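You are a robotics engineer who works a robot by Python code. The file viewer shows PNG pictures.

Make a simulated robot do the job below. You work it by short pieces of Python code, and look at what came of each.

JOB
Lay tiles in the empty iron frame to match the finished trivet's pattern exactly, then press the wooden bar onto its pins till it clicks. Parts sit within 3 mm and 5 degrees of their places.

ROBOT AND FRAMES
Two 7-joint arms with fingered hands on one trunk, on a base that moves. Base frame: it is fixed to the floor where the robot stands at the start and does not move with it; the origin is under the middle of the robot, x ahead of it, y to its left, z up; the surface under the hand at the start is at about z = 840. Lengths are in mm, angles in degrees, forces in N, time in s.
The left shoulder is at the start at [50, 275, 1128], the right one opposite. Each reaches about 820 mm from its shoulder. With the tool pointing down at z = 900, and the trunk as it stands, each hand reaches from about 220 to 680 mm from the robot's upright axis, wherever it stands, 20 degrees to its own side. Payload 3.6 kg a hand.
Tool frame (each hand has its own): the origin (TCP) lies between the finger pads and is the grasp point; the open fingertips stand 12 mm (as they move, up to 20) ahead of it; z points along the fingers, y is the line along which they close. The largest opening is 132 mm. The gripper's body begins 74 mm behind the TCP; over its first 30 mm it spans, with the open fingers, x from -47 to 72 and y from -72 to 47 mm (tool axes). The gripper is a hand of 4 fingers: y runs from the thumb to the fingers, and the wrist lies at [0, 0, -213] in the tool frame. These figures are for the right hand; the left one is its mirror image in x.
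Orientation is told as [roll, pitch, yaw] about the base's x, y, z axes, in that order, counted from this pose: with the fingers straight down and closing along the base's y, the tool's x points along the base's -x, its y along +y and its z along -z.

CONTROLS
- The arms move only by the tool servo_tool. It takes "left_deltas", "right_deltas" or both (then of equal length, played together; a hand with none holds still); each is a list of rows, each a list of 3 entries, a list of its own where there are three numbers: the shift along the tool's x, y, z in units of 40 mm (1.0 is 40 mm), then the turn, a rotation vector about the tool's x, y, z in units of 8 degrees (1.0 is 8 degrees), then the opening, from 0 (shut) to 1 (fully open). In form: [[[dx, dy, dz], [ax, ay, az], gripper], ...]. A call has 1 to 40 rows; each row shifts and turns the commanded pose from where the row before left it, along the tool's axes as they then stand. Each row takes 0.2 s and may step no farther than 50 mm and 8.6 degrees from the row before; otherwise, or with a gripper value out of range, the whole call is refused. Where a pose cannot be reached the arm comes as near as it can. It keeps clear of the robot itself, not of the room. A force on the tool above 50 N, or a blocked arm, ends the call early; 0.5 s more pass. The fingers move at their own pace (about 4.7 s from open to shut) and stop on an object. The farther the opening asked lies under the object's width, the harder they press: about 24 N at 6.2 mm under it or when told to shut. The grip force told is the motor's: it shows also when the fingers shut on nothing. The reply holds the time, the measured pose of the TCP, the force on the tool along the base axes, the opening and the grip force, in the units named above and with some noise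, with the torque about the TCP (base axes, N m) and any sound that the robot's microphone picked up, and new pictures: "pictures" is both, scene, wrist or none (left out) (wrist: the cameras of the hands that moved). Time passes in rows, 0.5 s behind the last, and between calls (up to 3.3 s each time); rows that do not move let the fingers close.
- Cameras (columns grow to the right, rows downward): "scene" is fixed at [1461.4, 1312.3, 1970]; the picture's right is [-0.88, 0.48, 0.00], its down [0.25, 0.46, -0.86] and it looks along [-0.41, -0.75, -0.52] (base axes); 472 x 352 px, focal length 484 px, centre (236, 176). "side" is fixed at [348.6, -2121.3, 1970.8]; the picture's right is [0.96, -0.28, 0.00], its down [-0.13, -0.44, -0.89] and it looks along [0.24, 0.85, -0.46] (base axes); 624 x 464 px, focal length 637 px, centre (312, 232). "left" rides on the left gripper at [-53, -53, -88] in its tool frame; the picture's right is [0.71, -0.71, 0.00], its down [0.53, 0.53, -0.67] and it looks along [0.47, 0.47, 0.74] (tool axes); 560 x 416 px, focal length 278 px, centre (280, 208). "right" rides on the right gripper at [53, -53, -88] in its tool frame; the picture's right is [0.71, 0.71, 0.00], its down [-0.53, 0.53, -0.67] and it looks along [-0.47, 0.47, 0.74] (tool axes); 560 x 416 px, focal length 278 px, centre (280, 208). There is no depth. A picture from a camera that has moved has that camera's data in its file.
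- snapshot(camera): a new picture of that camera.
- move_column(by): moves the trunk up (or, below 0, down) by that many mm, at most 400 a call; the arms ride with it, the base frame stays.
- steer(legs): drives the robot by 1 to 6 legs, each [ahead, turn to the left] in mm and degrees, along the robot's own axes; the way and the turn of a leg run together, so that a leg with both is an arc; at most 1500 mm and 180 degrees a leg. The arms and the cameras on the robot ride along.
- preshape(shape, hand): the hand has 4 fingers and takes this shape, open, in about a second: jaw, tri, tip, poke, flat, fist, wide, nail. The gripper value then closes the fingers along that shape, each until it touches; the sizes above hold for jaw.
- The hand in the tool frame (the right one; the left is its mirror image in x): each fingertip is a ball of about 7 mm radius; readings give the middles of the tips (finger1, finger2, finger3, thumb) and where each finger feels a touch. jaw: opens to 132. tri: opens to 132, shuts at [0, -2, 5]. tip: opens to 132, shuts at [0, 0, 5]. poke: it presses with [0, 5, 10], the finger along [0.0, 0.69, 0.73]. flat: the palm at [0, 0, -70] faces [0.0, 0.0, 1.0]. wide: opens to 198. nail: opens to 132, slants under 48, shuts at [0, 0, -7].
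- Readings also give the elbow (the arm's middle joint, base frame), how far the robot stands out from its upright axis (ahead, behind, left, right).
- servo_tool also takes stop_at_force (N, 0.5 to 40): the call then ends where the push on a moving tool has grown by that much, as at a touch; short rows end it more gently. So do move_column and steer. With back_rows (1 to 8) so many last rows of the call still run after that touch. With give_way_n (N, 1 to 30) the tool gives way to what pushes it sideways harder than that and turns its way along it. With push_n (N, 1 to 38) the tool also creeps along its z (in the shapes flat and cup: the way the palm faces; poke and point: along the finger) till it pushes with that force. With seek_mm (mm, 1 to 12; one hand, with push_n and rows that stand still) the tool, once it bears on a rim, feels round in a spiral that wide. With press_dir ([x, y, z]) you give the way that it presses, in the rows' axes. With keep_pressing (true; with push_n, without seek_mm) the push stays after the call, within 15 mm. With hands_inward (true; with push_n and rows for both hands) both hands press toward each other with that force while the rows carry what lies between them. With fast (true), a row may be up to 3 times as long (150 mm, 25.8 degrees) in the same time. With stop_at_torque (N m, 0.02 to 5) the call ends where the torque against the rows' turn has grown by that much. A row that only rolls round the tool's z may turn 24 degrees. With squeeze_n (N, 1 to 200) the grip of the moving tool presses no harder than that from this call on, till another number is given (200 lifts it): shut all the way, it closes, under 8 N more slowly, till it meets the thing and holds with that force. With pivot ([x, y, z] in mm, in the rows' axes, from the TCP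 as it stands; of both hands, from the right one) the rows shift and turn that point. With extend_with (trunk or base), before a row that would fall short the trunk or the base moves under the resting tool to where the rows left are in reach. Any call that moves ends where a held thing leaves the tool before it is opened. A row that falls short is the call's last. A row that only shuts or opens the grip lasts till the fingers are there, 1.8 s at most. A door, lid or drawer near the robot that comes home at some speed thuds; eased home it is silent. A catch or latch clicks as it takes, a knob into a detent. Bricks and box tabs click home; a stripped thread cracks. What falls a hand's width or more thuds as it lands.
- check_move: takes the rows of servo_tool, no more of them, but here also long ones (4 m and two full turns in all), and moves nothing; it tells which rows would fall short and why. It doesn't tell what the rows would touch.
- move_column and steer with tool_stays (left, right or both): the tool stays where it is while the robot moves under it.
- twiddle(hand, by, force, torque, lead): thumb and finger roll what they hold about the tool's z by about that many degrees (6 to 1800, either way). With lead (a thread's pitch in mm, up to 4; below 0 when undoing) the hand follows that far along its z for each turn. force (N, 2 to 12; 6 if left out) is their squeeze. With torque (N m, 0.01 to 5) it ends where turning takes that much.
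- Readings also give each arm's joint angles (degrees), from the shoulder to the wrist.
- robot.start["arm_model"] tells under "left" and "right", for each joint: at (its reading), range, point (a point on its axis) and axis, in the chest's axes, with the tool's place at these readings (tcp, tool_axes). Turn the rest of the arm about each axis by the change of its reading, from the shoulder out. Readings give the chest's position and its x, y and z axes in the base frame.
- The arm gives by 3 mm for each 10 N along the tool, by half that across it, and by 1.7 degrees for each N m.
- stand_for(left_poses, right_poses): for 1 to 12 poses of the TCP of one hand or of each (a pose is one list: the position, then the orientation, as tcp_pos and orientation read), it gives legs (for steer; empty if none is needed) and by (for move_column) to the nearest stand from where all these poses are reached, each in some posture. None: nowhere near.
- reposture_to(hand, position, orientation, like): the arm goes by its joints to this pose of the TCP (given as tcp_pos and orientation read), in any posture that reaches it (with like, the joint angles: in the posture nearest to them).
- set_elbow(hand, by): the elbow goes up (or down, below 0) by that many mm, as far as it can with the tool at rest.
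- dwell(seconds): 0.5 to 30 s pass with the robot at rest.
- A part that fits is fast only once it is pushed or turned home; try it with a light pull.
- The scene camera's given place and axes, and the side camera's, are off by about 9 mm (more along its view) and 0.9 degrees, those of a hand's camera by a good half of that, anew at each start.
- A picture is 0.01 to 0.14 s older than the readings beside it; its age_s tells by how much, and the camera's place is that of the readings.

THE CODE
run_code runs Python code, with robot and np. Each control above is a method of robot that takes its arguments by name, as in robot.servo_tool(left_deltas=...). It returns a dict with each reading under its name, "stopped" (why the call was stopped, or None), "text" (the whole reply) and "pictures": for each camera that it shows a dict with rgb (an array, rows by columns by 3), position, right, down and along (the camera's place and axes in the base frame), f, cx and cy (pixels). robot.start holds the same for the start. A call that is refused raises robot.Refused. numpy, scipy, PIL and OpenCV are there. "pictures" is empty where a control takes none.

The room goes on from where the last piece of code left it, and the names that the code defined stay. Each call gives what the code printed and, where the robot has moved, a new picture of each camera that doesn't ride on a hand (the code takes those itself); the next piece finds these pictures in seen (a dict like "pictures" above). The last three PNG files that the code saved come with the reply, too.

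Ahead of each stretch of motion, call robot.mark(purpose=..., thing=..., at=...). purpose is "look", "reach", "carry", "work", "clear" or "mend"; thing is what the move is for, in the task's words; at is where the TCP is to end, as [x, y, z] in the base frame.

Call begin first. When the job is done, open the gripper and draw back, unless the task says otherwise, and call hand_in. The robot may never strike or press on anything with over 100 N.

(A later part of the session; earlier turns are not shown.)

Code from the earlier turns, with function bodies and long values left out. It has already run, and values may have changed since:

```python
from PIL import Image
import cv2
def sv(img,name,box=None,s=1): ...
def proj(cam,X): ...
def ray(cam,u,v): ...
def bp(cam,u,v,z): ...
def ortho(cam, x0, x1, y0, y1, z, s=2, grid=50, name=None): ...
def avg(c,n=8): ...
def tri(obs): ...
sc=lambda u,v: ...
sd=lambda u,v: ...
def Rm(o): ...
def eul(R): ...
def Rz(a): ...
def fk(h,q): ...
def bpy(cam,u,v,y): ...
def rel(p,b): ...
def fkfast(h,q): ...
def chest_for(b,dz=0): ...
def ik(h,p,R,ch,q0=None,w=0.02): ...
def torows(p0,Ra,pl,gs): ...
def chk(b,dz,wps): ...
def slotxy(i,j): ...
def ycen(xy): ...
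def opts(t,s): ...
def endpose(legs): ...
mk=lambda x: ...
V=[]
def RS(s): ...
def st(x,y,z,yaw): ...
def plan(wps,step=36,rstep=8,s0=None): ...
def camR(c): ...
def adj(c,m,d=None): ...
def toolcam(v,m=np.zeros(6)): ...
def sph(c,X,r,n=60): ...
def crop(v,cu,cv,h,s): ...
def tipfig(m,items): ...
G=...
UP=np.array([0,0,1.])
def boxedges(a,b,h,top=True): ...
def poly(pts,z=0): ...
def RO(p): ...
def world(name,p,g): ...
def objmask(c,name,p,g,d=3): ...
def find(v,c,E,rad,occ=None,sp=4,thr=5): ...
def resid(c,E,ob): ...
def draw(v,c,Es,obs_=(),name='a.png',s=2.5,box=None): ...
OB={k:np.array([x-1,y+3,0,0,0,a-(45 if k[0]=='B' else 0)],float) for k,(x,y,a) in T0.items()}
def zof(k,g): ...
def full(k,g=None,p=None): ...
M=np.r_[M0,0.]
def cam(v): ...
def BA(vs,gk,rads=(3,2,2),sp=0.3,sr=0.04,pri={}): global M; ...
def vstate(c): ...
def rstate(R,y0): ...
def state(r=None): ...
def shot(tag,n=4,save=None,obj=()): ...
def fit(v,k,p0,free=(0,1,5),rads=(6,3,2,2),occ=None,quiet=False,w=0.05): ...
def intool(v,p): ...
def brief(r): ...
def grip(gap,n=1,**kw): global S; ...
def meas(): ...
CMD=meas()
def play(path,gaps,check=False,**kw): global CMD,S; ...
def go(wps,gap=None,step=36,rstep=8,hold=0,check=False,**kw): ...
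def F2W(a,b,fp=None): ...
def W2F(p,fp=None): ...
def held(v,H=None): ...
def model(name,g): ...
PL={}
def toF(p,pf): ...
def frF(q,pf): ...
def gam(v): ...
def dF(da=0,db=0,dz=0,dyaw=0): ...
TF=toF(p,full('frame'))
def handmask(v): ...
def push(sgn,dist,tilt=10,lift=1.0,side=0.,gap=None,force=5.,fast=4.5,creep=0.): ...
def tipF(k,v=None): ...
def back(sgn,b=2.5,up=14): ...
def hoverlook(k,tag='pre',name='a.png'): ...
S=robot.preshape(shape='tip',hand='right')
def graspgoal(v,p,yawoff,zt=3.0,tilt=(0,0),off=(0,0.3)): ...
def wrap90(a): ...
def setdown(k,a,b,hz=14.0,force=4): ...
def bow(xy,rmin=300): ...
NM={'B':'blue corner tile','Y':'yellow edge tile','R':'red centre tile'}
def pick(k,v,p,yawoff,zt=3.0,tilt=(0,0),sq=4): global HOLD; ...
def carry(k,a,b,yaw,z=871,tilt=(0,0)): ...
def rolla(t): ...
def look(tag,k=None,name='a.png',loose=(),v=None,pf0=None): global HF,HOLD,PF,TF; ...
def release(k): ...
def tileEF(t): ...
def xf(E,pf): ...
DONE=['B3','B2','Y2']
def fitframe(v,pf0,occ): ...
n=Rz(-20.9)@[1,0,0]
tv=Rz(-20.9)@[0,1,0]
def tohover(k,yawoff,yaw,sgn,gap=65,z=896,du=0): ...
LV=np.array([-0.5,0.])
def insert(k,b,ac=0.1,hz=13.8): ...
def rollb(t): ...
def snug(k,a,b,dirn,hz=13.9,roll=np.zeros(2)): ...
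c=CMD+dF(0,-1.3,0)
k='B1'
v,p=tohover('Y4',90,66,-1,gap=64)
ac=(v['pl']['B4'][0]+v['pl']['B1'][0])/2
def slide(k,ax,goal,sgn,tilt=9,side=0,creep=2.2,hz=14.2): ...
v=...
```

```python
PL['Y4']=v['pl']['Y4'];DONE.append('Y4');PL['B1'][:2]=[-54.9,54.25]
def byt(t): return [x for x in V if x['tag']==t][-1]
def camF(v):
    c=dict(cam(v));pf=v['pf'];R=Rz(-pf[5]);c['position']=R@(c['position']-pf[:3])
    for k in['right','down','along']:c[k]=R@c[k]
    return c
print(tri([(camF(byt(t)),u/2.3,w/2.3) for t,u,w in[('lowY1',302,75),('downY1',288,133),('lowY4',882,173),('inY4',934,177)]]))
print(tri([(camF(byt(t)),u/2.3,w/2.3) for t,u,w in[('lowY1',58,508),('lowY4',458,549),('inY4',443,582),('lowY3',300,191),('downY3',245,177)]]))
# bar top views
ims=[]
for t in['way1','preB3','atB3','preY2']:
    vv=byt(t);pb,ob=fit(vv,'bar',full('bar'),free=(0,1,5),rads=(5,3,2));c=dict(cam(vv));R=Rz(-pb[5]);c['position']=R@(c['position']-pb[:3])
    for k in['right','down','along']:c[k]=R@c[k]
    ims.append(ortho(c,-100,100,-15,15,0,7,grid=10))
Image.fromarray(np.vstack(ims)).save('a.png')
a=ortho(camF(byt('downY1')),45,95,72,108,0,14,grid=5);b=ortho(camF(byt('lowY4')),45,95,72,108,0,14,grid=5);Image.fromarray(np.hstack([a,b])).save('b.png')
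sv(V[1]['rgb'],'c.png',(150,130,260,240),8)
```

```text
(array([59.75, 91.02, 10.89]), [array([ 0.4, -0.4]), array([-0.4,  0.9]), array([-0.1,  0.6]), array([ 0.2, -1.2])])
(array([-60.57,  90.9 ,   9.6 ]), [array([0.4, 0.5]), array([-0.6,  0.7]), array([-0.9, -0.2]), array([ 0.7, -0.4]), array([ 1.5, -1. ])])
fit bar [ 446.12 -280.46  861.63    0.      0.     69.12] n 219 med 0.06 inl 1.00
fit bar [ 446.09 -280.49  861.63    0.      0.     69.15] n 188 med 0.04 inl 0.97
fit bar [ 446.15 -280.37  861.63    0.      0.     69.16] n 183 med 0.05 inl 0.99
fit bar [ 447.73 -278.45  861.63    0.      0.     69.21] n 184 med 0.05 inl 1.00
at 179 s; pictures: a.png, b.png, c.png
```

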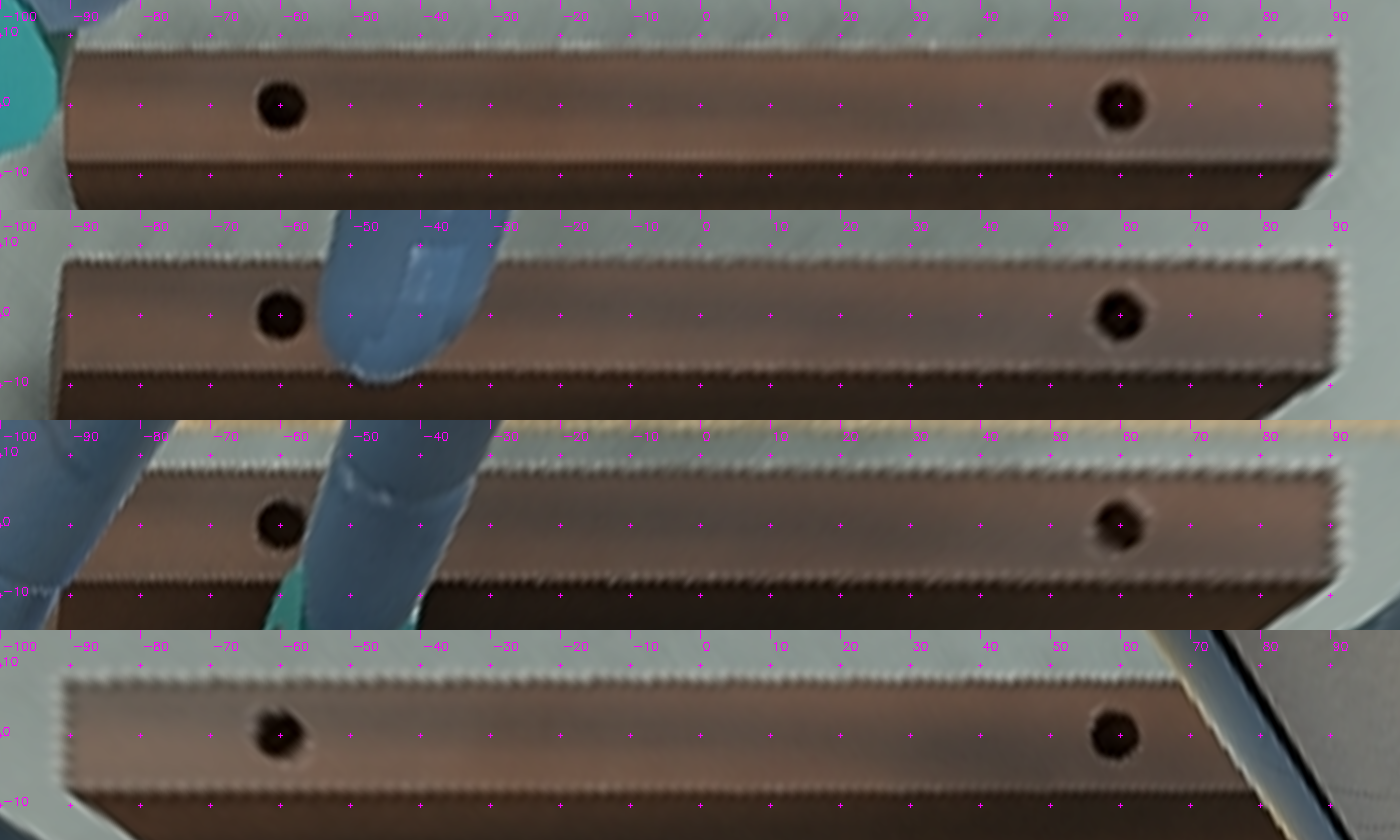

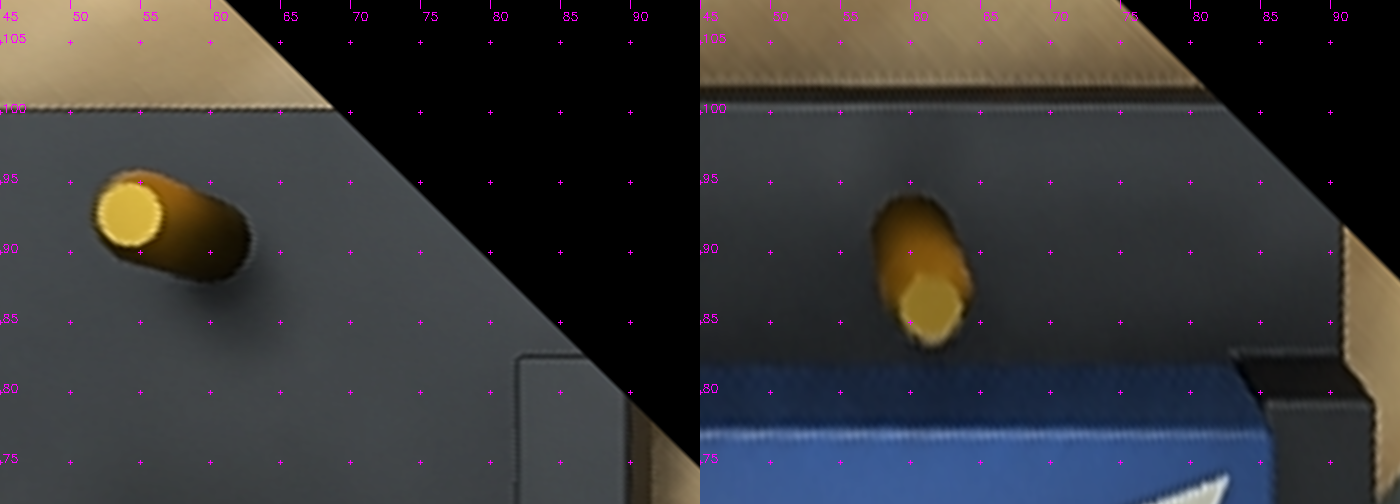

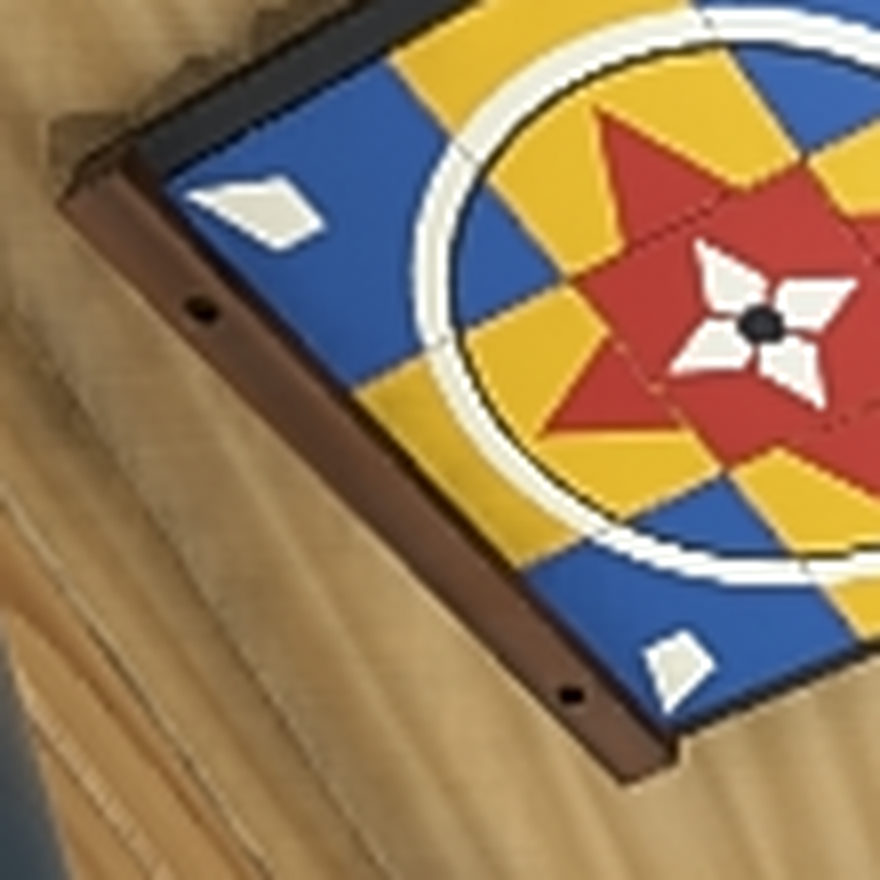

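```python
_model1=model
def model(name,g):
    E=_model1(name,g)
    if name=='bar': E=np.concatenate([E]+[np.array(poly([(s+3.55*np.cos(t),3.55*np.sin(t)) for t in np.linspace(0,2*np.pi,13)]),float) for s in(-59.9,59.9)])
    return E
G['fn']=82.7;NM['b']='wooden bar'
robot.mark(purpose='reach',thing='wooden bar',at=[446,-280,865])
wp=[back(-1,up=22),np.r_[650,-20,908,LV,222],np.r_[575,-215,905,LV,238],np.r_[447.5,-280.4,893,LV,249.1]]
path=plan(wp,32,8,s0=CMD);test=path+[np.r_[447.5,-280.4,866,LV,249.1]]+path[::-1][:-2]
print(robot.check_move(right_deltas=torows(CMD[:3],RS(CMD),[(s[:3],RS(s)) for s in test[::2]],[.3]*len(test[::2])))['text'])
go(wp,gap=27,step=32,check=True)
v,p=hoverlook('bar')
```

```text
every row is in reach
right fingertips at the last pose, as now bent (base frame): [[705.0, 176.0, 910.0], [646.0, 94.0, 902.0], [545.0, 74.0, 911.0], [606.0, 156.0, 893.0]]
CMD [ 447.5 -280.4  893.    -0.5    0.   249.1] rows 20
t 184.4 stop: None | cam [ 445.53 -278.59  889.76   -0.17   -0.1   248.91] read [447.4, -278.6, 891.3] F [0.1, -0.2, 0.6] T [-0.02, 0.05, 0.0] gap 27.8 grip 0.0 tips [[91.9, 0.6, -5.7], [-0.1, 20.1, 4.5], [-92.1, -0.1, -5.6], [-0.4, -20.4, 5.6]] q [  55  129 -117  142 -118   35 -117] {}
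bar [ 446.74 -279.47  860.48    0.      0.     69.24] score 255 of 285 in tool [-0.32  1.37 29.29]
at 184 s; pictures: scene, side, a.png
```

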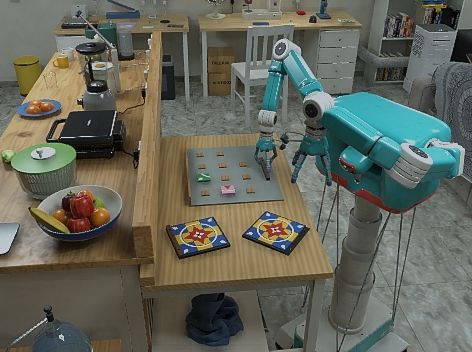

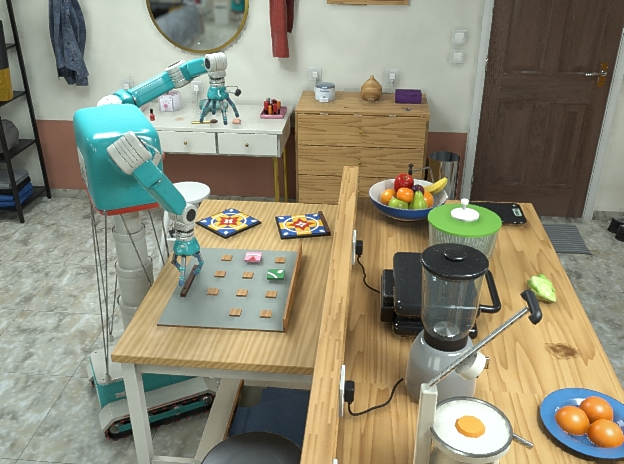

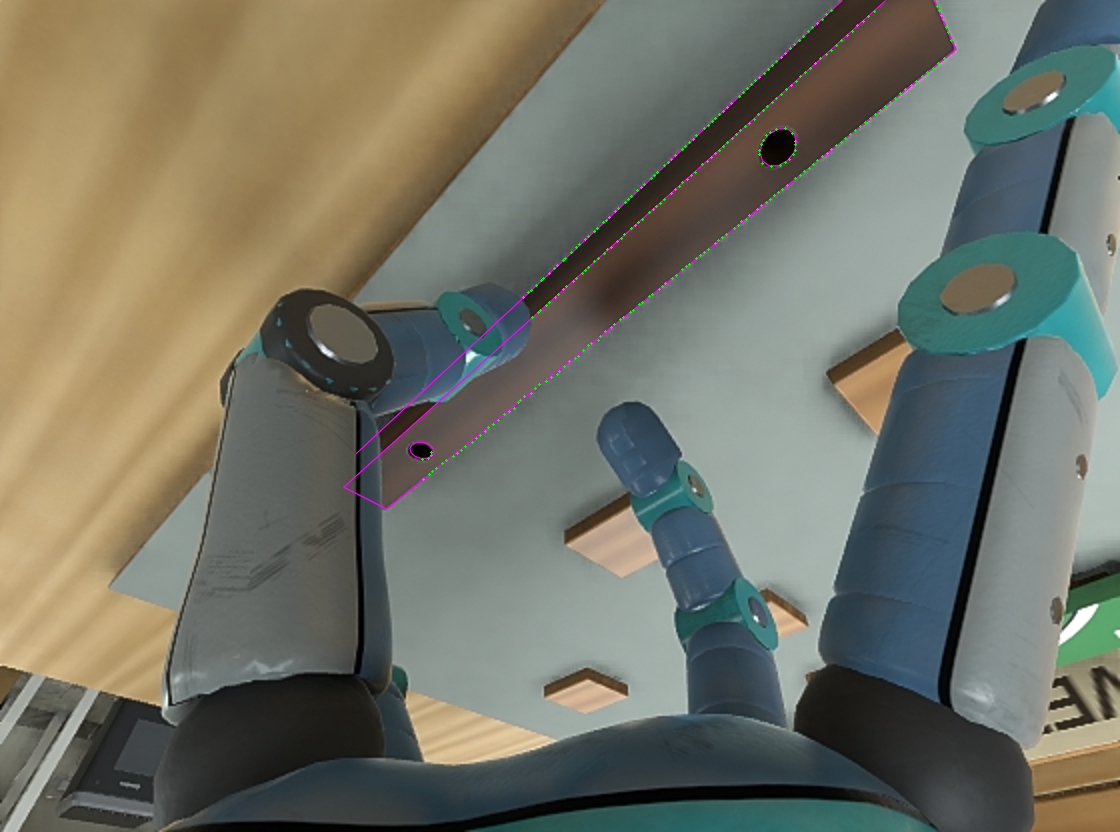

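```python
g=graspgoal(v,p,180,2.7,(0,0),off=(0,0))
go([g+[0,0,14,0,0,0],g],step=7,stop_at_force=5)
v,p=hoverlook('bar','at',name='b.png');H=intool(v,p);e=H[0]-[0,0,2.4]
assert not S['stopped'] and abs(e).max()<3.5
e=np.where(abs(e)>[2,2.5,0.9],e,0)
if e.any(): c=CMD+np.r_[RS(CMD)@e,0,0,0];play([c,c,c],[27,7,7],squeeze_n=4.5)
else: grip(7,1,squeeze_n=4.5)
v=shot('gripbar');p,ob=fit(v,'bar',held(v,(H[0]-e,H[1])),free=range(6));HOLD=intool(v,p);print(HOLD[0])
draw(v,cam(v),[world('bar',p,G)],[ob],s=2);
```

```text
CMD [ 448.71 -281.29  866.42   -0.33    0.1   249.43] rows 6
t 186.0 stop: None | cam [ 447.77 -277.62  865.02   -0.22   -0.11  249.35] read [448.5, -281.2, 866.2] F [0.2, -0.1, -1.4] T [-0.01, -0.02, 0.02] gap 27.8 grip 0.1 tips [[91.9, 0.6, -5.7], [-0.1, 20.1, 4.5], [-92.1, -0.1, -5.6], [-0.4, -20.4, 5.6]] q [  55  123 -120  139 -125   33 -110] {}
bar [ 446.46 -277.12  860.89    0.      0.     69.23] score 264 of 285 in tool [ 0.02 -1.42  4.13]
CMD [ 448.71 -281.3   864.69   -0.33    0.1   249.43] rows 3
t 187.5 stop: None | cam [ 447.91 -279.15  863.93   -0.12    0.02  249.38] read [449.8, -281.1, 863.8] F [0.3, 0.5, 0.7] T [0.03, -0.01, 0.02] gap 15.4 grip 4.6 tips [[90.6, 0.1, -4.3], [0.2, 11.7, 4.2], [-91.3, 0.0, -6.3], [-0.3, -14.1, 4.6]] q [  55  123 -121  139 -126   32 -110] {'left_mean force': [-0.08, -0.11, -0.31], 'right_mean force': [-0.09, 0.07, -0.09], 'right_touch': [[90.7, -0.3, 0.9], [-0.1, 6.3, 4.2], None, [-0.2, -9.2, 4.6]]}
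fit bar [ 448.46 -278.6   861.76   -0.04   -0.19   70.05] n 263 med 0.05 inl 0.97
[0.71 0.32 2.16]
at 187 s; pictures: scene, side, b.png, a.png
```

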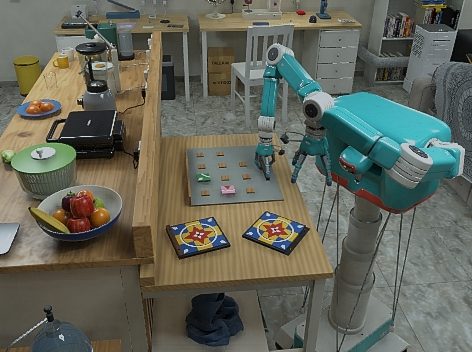

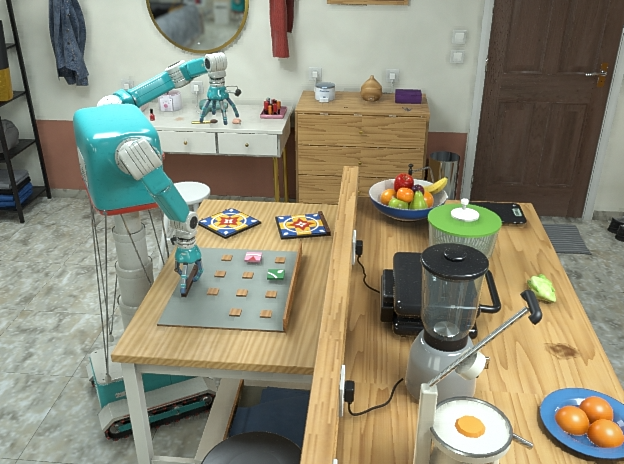

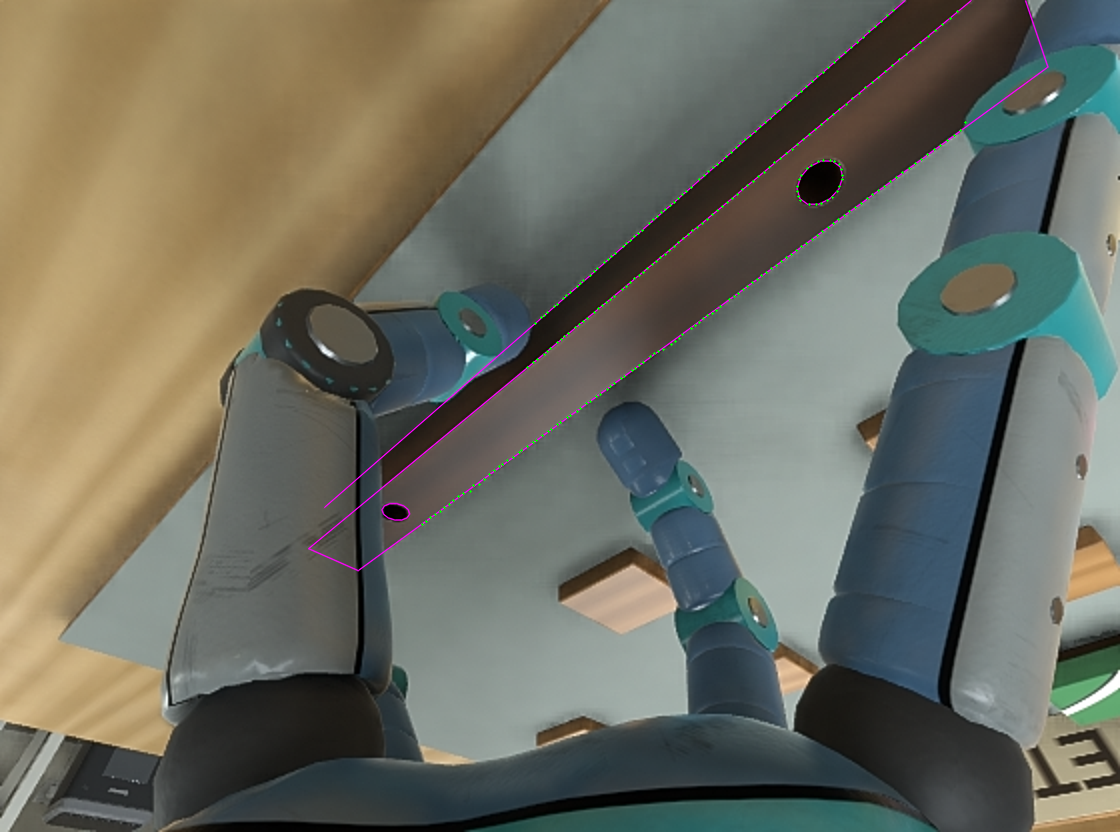

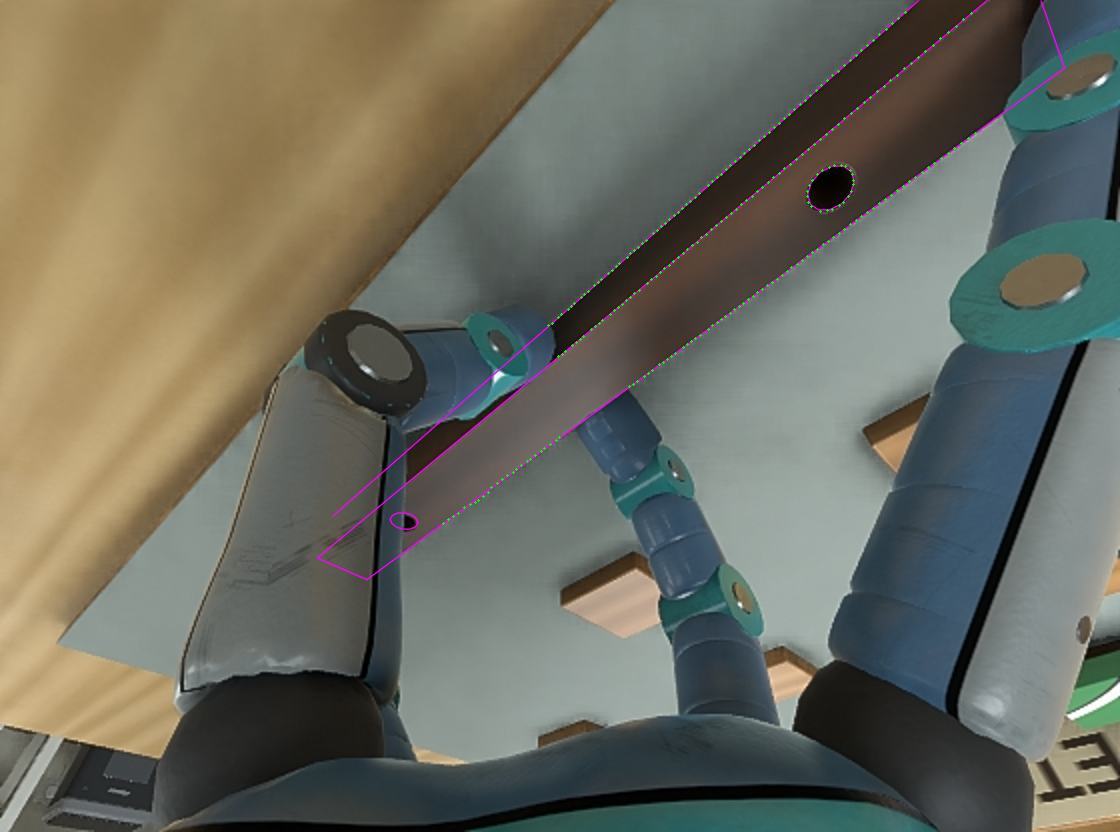

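```python
e=np.r_[0,0,879,LV,209.2];e[:2]=F2W(0,90)-(RS(e)@HOLD[0])[:2]
robot.mark(purpose='carry',thing='wooden bar',at=[e[0],e[1],869])
go([CMD+[2,0,24,0,0,0],np.r_[570,-215,908,LV,238],np.r_[635,-20,910,LV,222],e+[0,0,19,0,0,0],e],step=30,check=True)
v=shot('lowbar');p,ob=fit(v,'bar',held(v),free=range(6),rads=(8,5,3,2));HOLD=intool(v,p)
v=look('','bar',v=v)
def holes():
    R=RO(TF);return [TF[:3]+R@[s,0,-G['bH']] for s in(-60,60)]
print(holes())
```

```text
CMD [ 542.96 -233.86  907.19   -0.36    0.24  241.14] rows 23
t 189.1 stop: stopped in row 6 (right hand): the held thing left the tool; the commanded pose is now the measured one | cam [ 543.33 -232.72  906.77   -0.28    0.23  241.18] read [542.6, -235.0, 907.6] F [0.6, -0.9, 0.4] T [0.04, -0.01, 0.01] gap 11.1 grip 1.8 tips [[93.8, 0.2, -7.2], [-0.3, 9.5, 4.0], [-94.4, 0.2, -8.2], [0.3, -11.8, 4.8]] q [  62  115 -102  138 -105   49 -102] {'stopped in row 6 (right hand)': 'the held thing left the tool; the commanded pose is now the measured one'}
fit bar [ 568.09 -208.14  886.08   -7.33   37.38   35.  ] n 48 med 0.91 inl 0.39
rigid [641.2  123.9  845.9   29.86] score 4 of 4
B3 not seen
B2 not seen
Y2 not seen
Y1 not seen
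Y3 not seen
R not seen
B4 not seen
B1 not seen
Y4 not seen
frame [641.2  123.9  845.9   29.86] hand in frame [-262.43 -260.55   60.87   -0.13    0.34  211.32]
held bar [-234.76 -251.74   45.79    8.78   33.99    7.39] in tool [28.31  6.88 14.9 ]
[array([-292.59, -259.89,   65.86]), array([-193.2 , -239.39,    1.81])]
at 189 s; pictures: scene, side, a.png
```

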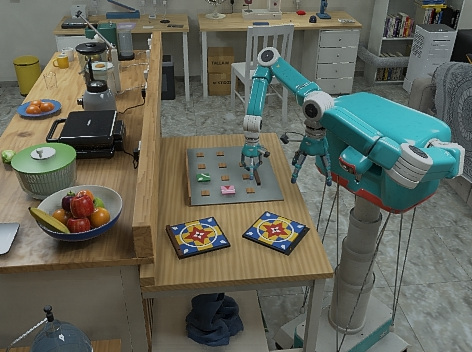

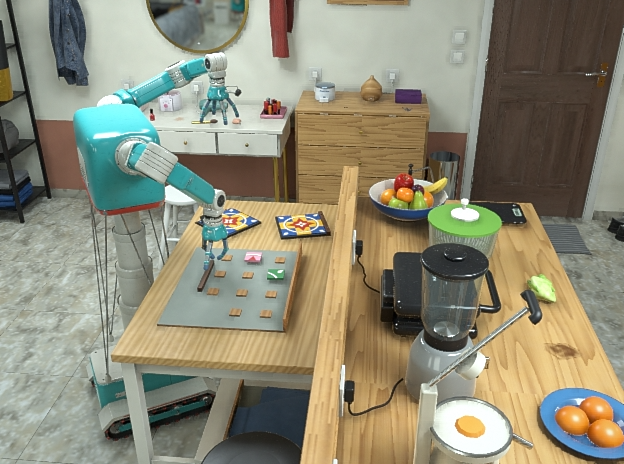

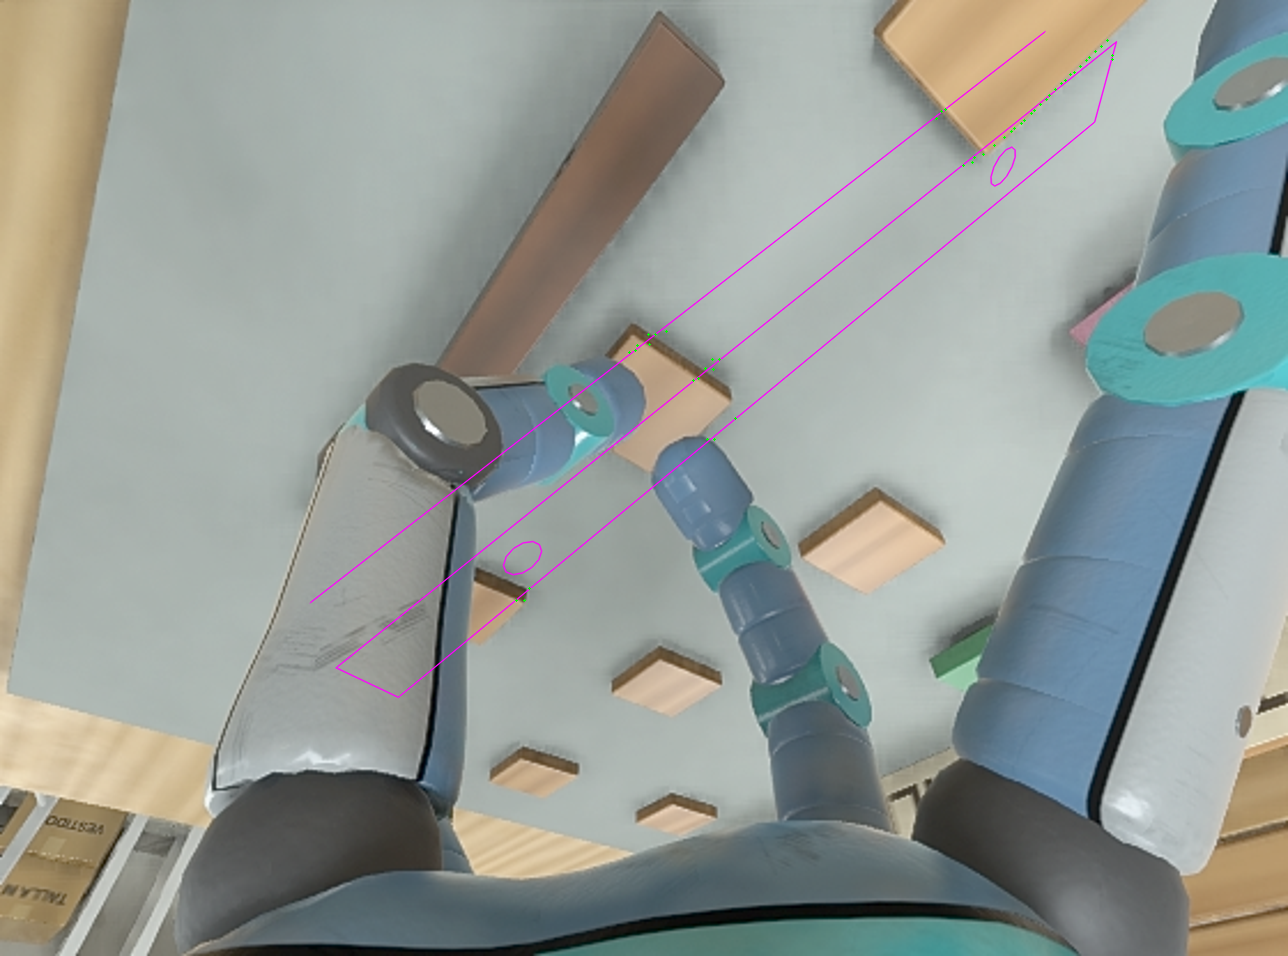

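```python
print(S['text'][-400:])
v=shot('fallen',n=10);vf=v
def zoom(v,cu,cv_,h,s,g=0.55):
    im,o=crop(v,cu,cv_,h,s);return (255*(im/255.)**g).astype(np.uint8)
r1=np.hstack([zoom(V[0],310,53.5,12,18),zoom(byt('way1'),464,95.5,12,18),zoom(byt('atbar'),410,91,18,12)])
r2=np.hstack([zoom(v,247,69,18,12),zoom(v,292,25,27,8),zoom(byt('prebar'),389,73,18,12)])
Image.fromarray(np.vstack([r1,r2])).save('a.png')
sd_=avg('side',12);sc_=avg('scene',12)
Image.fromarray(np.hstack([zoom(sd_,205,277,22,14),zoom(sc_,255,172,22,14)])).save('b.png')
for u,w in[(660,17),(722,83),(440,367),(515,372)]:print(bp(cam(v),u/2.3,w/2.3,863))
```

```text
about the tool's z of: [270.0, -70.0]
trunk travel left (down, up): [-487.0, 189.0]
robot x, y, heading: [262.9, 192.5, 10.1]
stands out: [495.0, 258.0, 383.0, 648.0]
chest position: [262.4, 190.7, 1209.9]
chest axes: [[0.9851, 0.1712, -0.0127], [-0.1713, 0.9852, 0.0], [0.0125, 0.0022, 0.9999]]
stopped in row 6 (right hand): the held thing left the tool; the commanded pose is now the measured one
[ 528.31 -173.49  863.  ]
[ 541.76 -179.51  863.  ]
[ 498.27 -253.49  863.  ]
[ 515.68 -249.88  863.  ]
at 189 s; pictures: a.png, b.png
```

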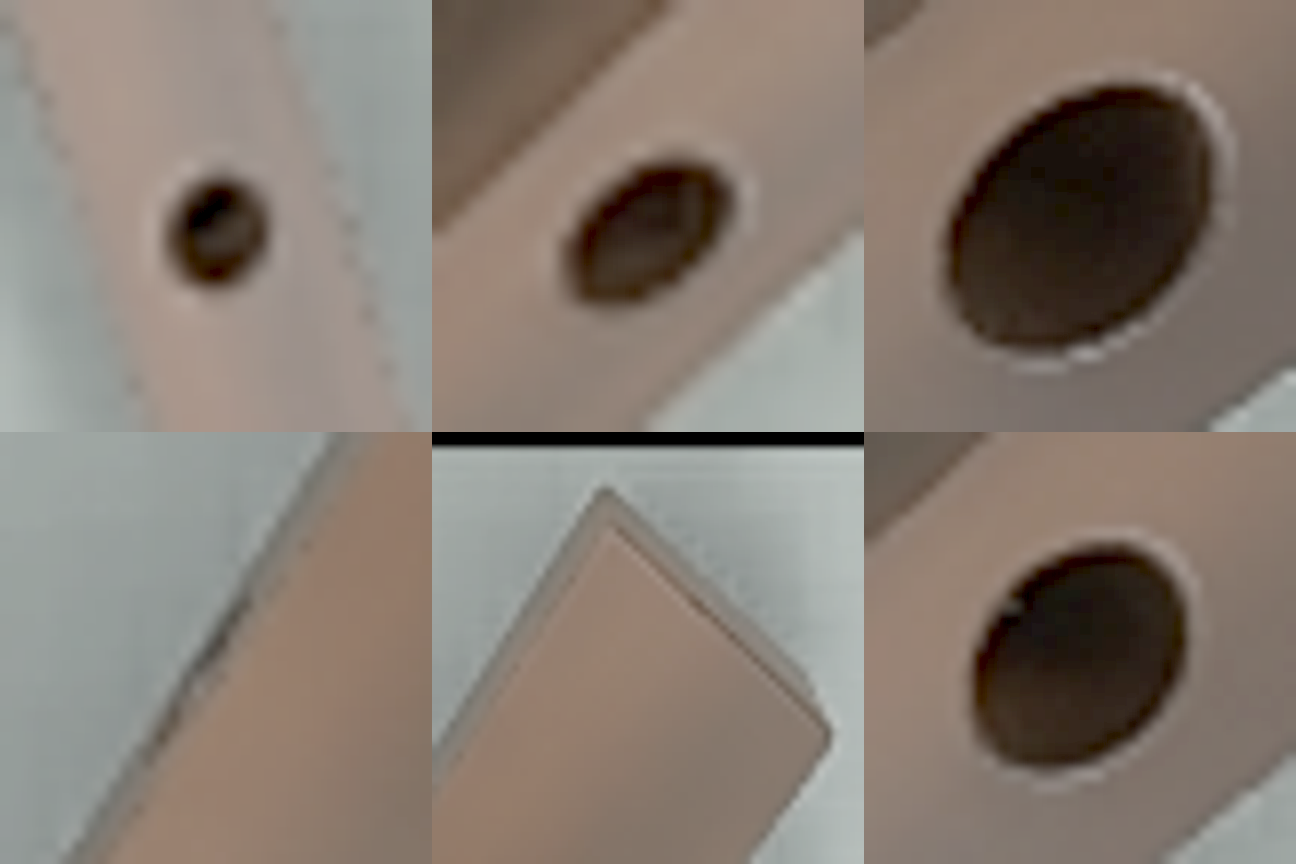

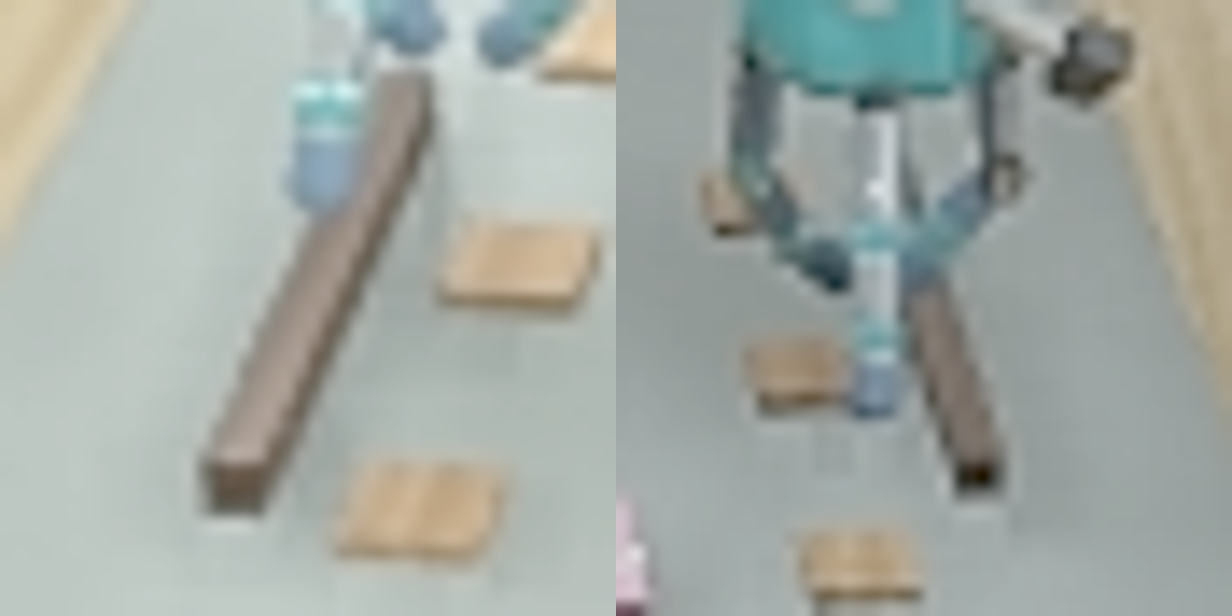

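```python
_model2=model
def model(name,g):
    if name=='barS': return np.array(boxedges(g['bL']/2,g['bH']/2,g['bW']),float)
    return _model2(name,g)
pS,ob=fit(vf,'barS',st(503.1,-261.7,863,69.5),free=(0,1,5),rads=(4,2,2));print(pS[:3]@n,pS[:3]@tv,cam(vf)['position']@n)
def face(v,p,o,ex,ey,L,Wd,s=7):
    xs=np.arange(-L/2,L/2,1/s);ys=np.arange(-1,Wd+1,1/s);X=np.array(o)+xs[None,:,None]*np.array(ex)+ys[:,None,None]*np.array(ey)
    uv=(proj(cam(v),X@RO(p).T+p[:3])-0.5).astype(np.float32);im=cv2.remap(v['rgb'],uv[...,0],uv[...,1],cv2.INTER_CUBIC).astype(float)
    core=im[3*s:-3*s,700:1200];m=np.median(core,axis=(0,1));return np.clip(128+(im/m-1)*450,0,255).astype(np.uint8)
ims=[]
for t,sg in[('preB3',-1),('atB3',-1),('atbar',1),('prebar',1)]:
    vv=byt(t);pb,ob=fit(vv,'bar',full('bar')+[0.5,2*(sg>0),0,0,0,0],free=(0,1,2,5),rads=(8,5,3,2),quiet=True);ims.append(face(vv,pb,[0,8*sg,0],[1,0,0],[0,0,-1],186,14.6))
ims.append(face(vf,pS,[0,7.3,0],[1,0,0],[0,-1,0],186,14.6))
ims.append(face(vv,pb,[0,8,0],[1,0,0],[0,-1,0],186,16))
ims.append(face(vf,pS,[0,7.3,0],[1,0,0],[0,0,-1],186,16))
Image.fromarray(np.vstack(ims)).save('a.png')
```

```text
fit barS [ 502.89 -261.51  863.      0.      0.     68.96] n 134 med 0.30 inl 0.60
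563.0948010637129 -64.90541916427438 543.9694395957019
at 189 s; pictures: a.png
```

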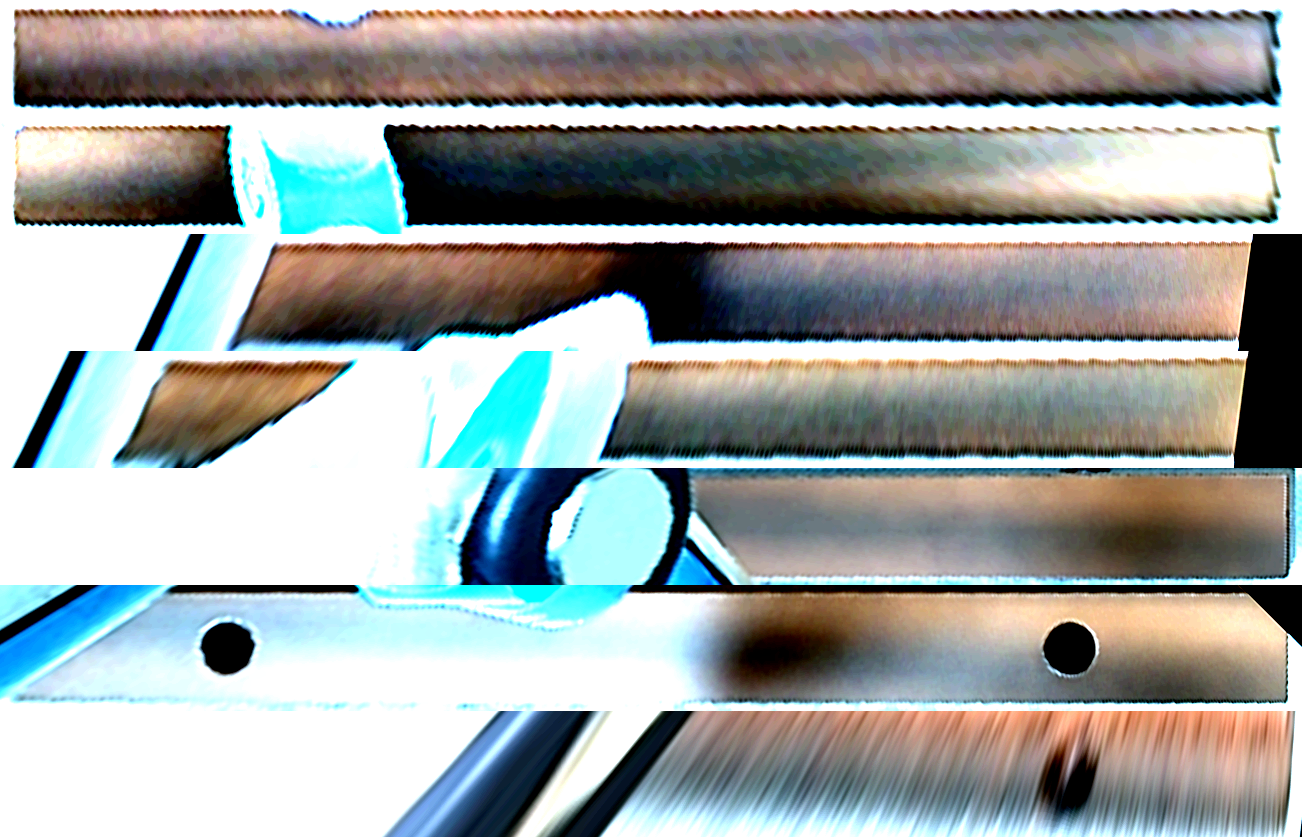

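```python
def facec(v,p,o,ex,ey,Wd,x0=5,x1=89,s=10):
    xs=np.arange(x0,x1,1/s);ys=np.arange(1,Wd-1,1/s);X=np.array(o)+xs[None,:,None]*np.array(ex)+ys[:,None,None]*np.array(ey)
    uv=(proj(cam(v),X@RO(p).T+p[:3])-0.5).astype(np.float32);im=cv2.remap(v['rgb'].astype(np.float32),uv[...,0],uv[...,1],cv2.INTER_CUBIC)
    im=cv2.GaussianBlur(im,(0,0),sigmaX=25,sigmaY=4);c=(im[...,0]-im[...,2]);c=(c-c.min(0))/(np.ptp(c,axis=0)+1e-6)
    print([round(ys[10+np.argmin(c[10:-10,i])],1) for i in range(50,840,100)]);return np.vstack([(c*255).astype(np.uint8),np.full((10,len(xs)),128,np.uint8)])
ims=[]
for t,sg in[('preB3',-1),('preY2',-1),('atbar',1),('gripbar',1),('prebar',1)]:
    vv=byt(t);pb,ob=fit(vv,'bar',full('bar')+[1,2*(t!='preB3'),0,0,0,0],free=(0,1,2,5),rads=(8,5,3,2),quiet=True);print(t,sg,end=' ');ims.append(facec(vv,pb,[0,8*sg,0],[1,0,0],[0,0,-1],14.6))
print('now, from the robot-side edge',end=' ');ims.append(facec(vf,pS,[0,7.3,0],[1,0,0],[0,-1,0],14.6))
Image.fromarray(np.vstack(ims)).save('a.png')
```

```text
preB3 -1 [np.float64(6.2), np.float64(5.8), np.float64(4.8), np.float64(12.5), np.float64(12.5), np.float64(12.5), np.float64(12.5), np.float64(12.5)]
preY2 -1 [np.float64(6.0), np.float64(5.5), np.float64(4.9), np.float64(4.4), np.float64(3.8), np.float64(12.5), np.float64(12.5), np.float64(12.5)]
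atbar 1 [np.float64(9.3), np.float64(8.7), np.float64(8.3), np.float64(8.0), np.float64(7.5), np.float64(6.8), np.float64(7.0), np.float64(5.3)]
gripbar 1 [np.float64(9.2), np.float64(8.8), np.float64(8.5), np.float64(8.3), np.float64(7.2), np.float64(6.9), np.float64(6.5), np.float64(5.6)]
prebar 1 [np.float64(12.5), np.float64(12.5), np.float64(8.6), np.float64(8.0), np.float64(6.9), np.float64(6.4), np.float64(5.8), np.float64(12.5)]
now, from the robot-side edge [np.float64(12.5), np.float64(7.3), np.float64(7.7), np.float64(7.9), np.float64(8.7), np.float64(9.4), np.float64(10.3), np.float64(10.8)]
at 189 s; pictures: a.png
```

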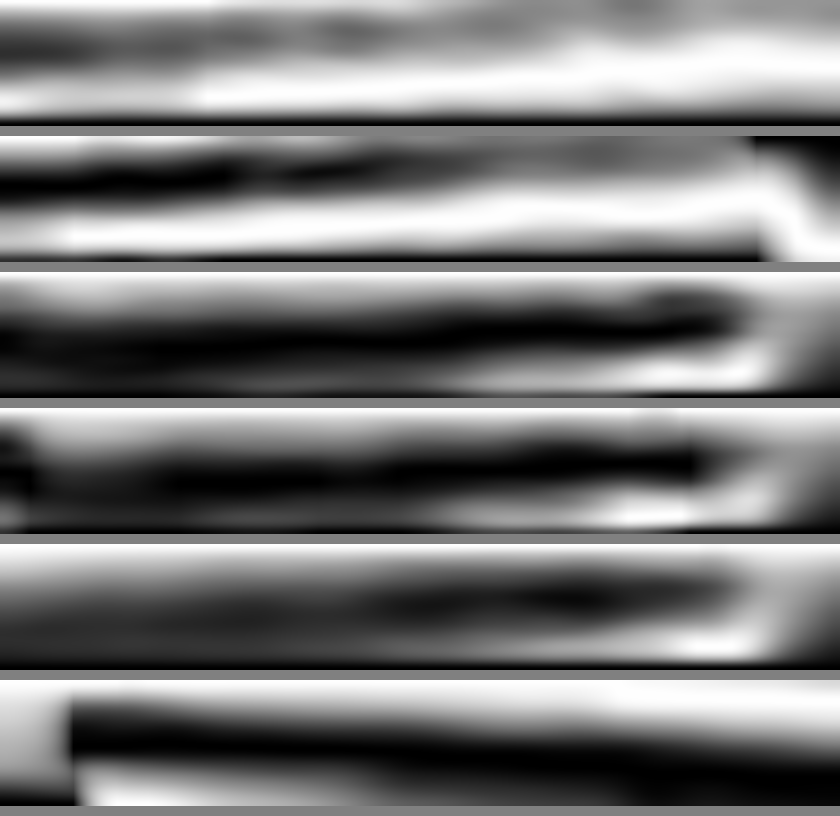

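```python
_hm2=handmask
def handmask(v):
    if 'mask' in v: return v['mask']
    if v['S']['right_shape']!='jaw': return _hm2(v)
    m=np.zeros((832,1120),np.uint8);c=toolcam(v,M);T=np.array(v['S']['right_fingertips'])
    cv2.fillPoly(m,[np.array([(130,832),(150,740),(340,660),(420,735),(540,755),(640,715),(800,700),(840,655),(1040,730),(1050,832)])],1)
    for k,e in enumerate([(1,0),(0,1),(-1,0),(0,-1)]):
        e=np.array([*e,0.]);t=T[k];r=t@e;j=t+[0,0,-14]+e*np.interp(r,[12,39,73],[10,6,0]);kn=e*np.interp(r,[12,39,73],[42,57,63])+[0,0,-36];b=e*42+[0,0,-75]
        for (A,ra),(Bb,rb) in [((t,7.5),(j,10)),((j,9.5),(kn,11)),((kn,10.5),(kn*.35+b*.65,10.5))]:
            h=cv2.convexHull(np.clip(2*np.vstack([sph(c,A,ra),sph(c,Bb,rb)]),-3000,3000).astype(np.int32));cv2.fillConvexPoly(m,h,1)
    v['mask']=cv2.dilate(m,np.ones((5,5),np.uint8))[::2,::2]>0;return v['mask']
CMD[3:5]+=[-0.3,0];LVc=np.array([-0.3,0.])
robot.mark(purpose='mend',thing='wooden bar',at=[495,-259,866])
S=robot.preshape(shape='jaw',hand='right');brief(S)
nb=Rz(pS[5]-90)@[1,0,0]
e=np.r_[pS[:2]-nb[:2]*7,888,LVc,pS[5]+135]
go([e],gap=56,step=10,rstep=4,check=True)
v=shot('preroll');p,ob=fit(v,'barS',pS,free=(0,1,2,5),rads=(8,5,3,2));print(intool(v,p)[0])
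im=draw(v,cam(v),[world('barS',p,G)],[ob],s=2,name=None);cs,_=cv2.findContours(handmask(v).astype(np.uint8),cv2.RETR_LIST,cv2.CHAIN_APPROX_NONE);cv2.drawContours(im,[c*2 for c in cs],-1,(255,0,0),1);Image.fromarray(im).save('a.png')
```

```text
t 190.0 stop: None | cam [ 543.45 -232.84  906.54   -0.25    0.22  241.26] read [542.7, -235.1, 907.3] F [0.1, 0.6, -0.8] T [0.01, 0.01, -0.04] gap 126.2 grip 0.1 tips [[72.2, 0.6, 4.9], [-0.1, 69.7, 5.2], [-71.8, -0.2, 5.8], [0.1, -69.1, 7.2]] q [  62  115 -102  138 -105   49 -103] {}
CMD [ 496.36 -259.    888.     -0.3     0.    203.96] rows 12
t 192.7 stop: None | cam [ 496.55 -258.16  885.65    0.     -0.09  203.98] read [497.0, -258.4, 886.6] F [0.0, 0.2, 0.7] T [0.0, -0.01, -0.01] gap 56.4 grip 0.1 tips [[34.9, 0.4, 5.5], [0.1, 34.3, 4.2], [-33.6, -0.1, 4.8], [0.4, -35.0, 4.9]] q [  55  120 -108  140 -113   40  -66] {}
fit barS [ 503.75 -262.01  863.39    0.      0.     68.96] n 96 med 0.23 inl 0.76
[ 4.98  6.43 22.28]
at 193 s; pictures: scene, side, a.png
```

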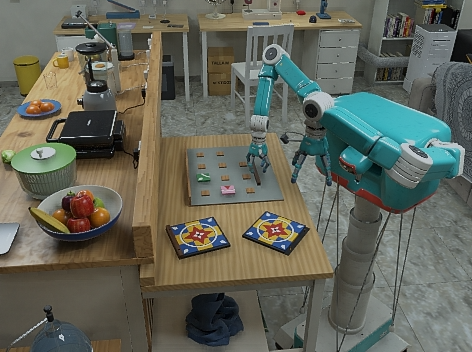

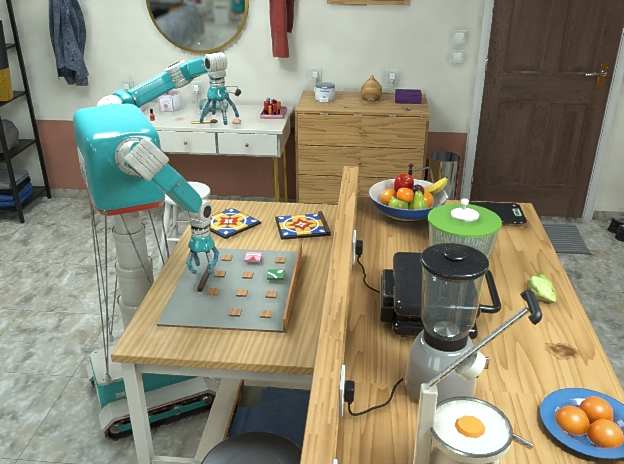

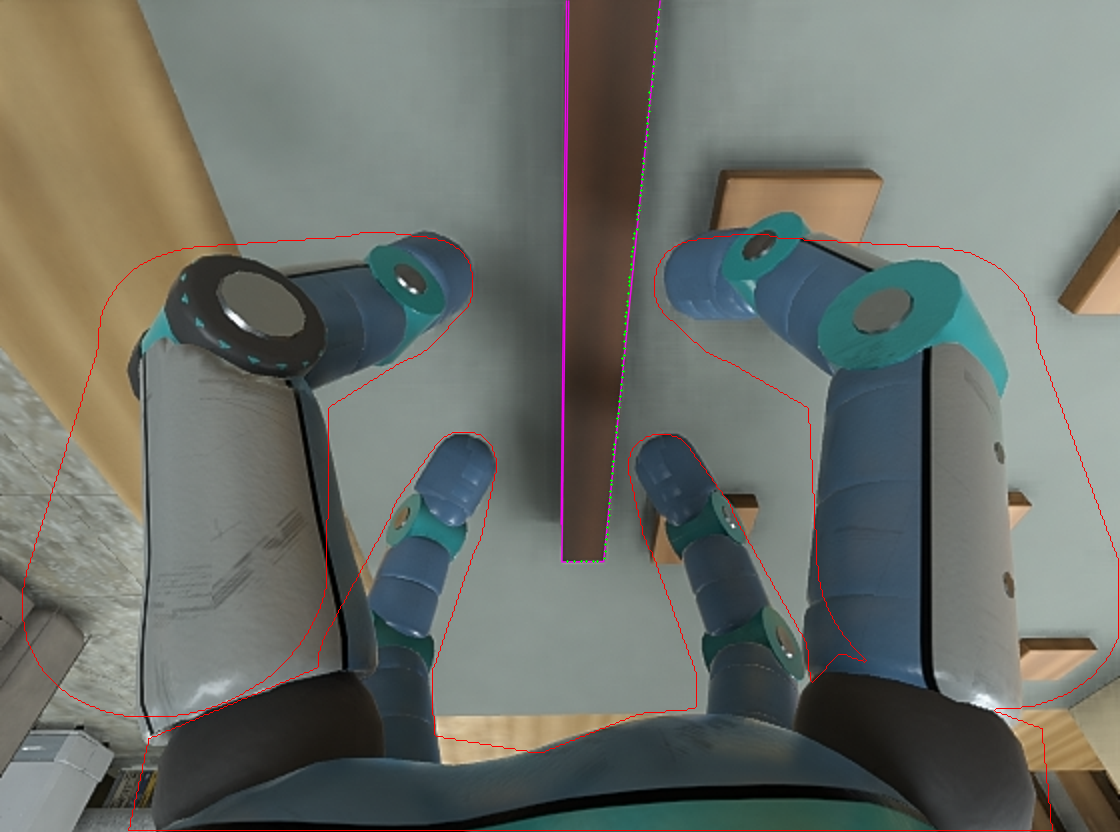

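```python
dU=lambda du,dz:np.r_[nb*du+UP*dz,0,0,0]
c0=CMD+dU(0,-19.8)
path=plan([c0],step=6,s0=CMD)+[c0+dU(*x) for x in[(-2,0),(-4,0.6),(-6,2.7),(-8.3,4.9),(-11,6.7),(-14,8.2),(-17,9.2),(-20,9.9),(-22.5,10.6),(-24,12)]]
play(path,[56]*len(path),stop_at_force=6)
v=shot('rolled',save='a.png')
```

```text
CMD [ 473.96 -250.38  880.2    -0.3     0.    203.96] rows 16
t 196.4 stop: None | cam [ 474.9  -248.79  878.38    0.09   -0.02  204.11] read [476.3, -250.8, 878.9] F [-0.6, -0.4, -1.0] T [-0.01, 0.02, -0.03] gap 56.5 grip 0.0 tips [[34.9, 0.4, 5.5], [0.1, 34.3, 4.2], [-33.6, -0.1, 4.8], [0.4, -35.0, 4.9]] q [  52  120 -110  143 -122   39  -60] {}
at 196 s; pictures: scene, side, a.png
```

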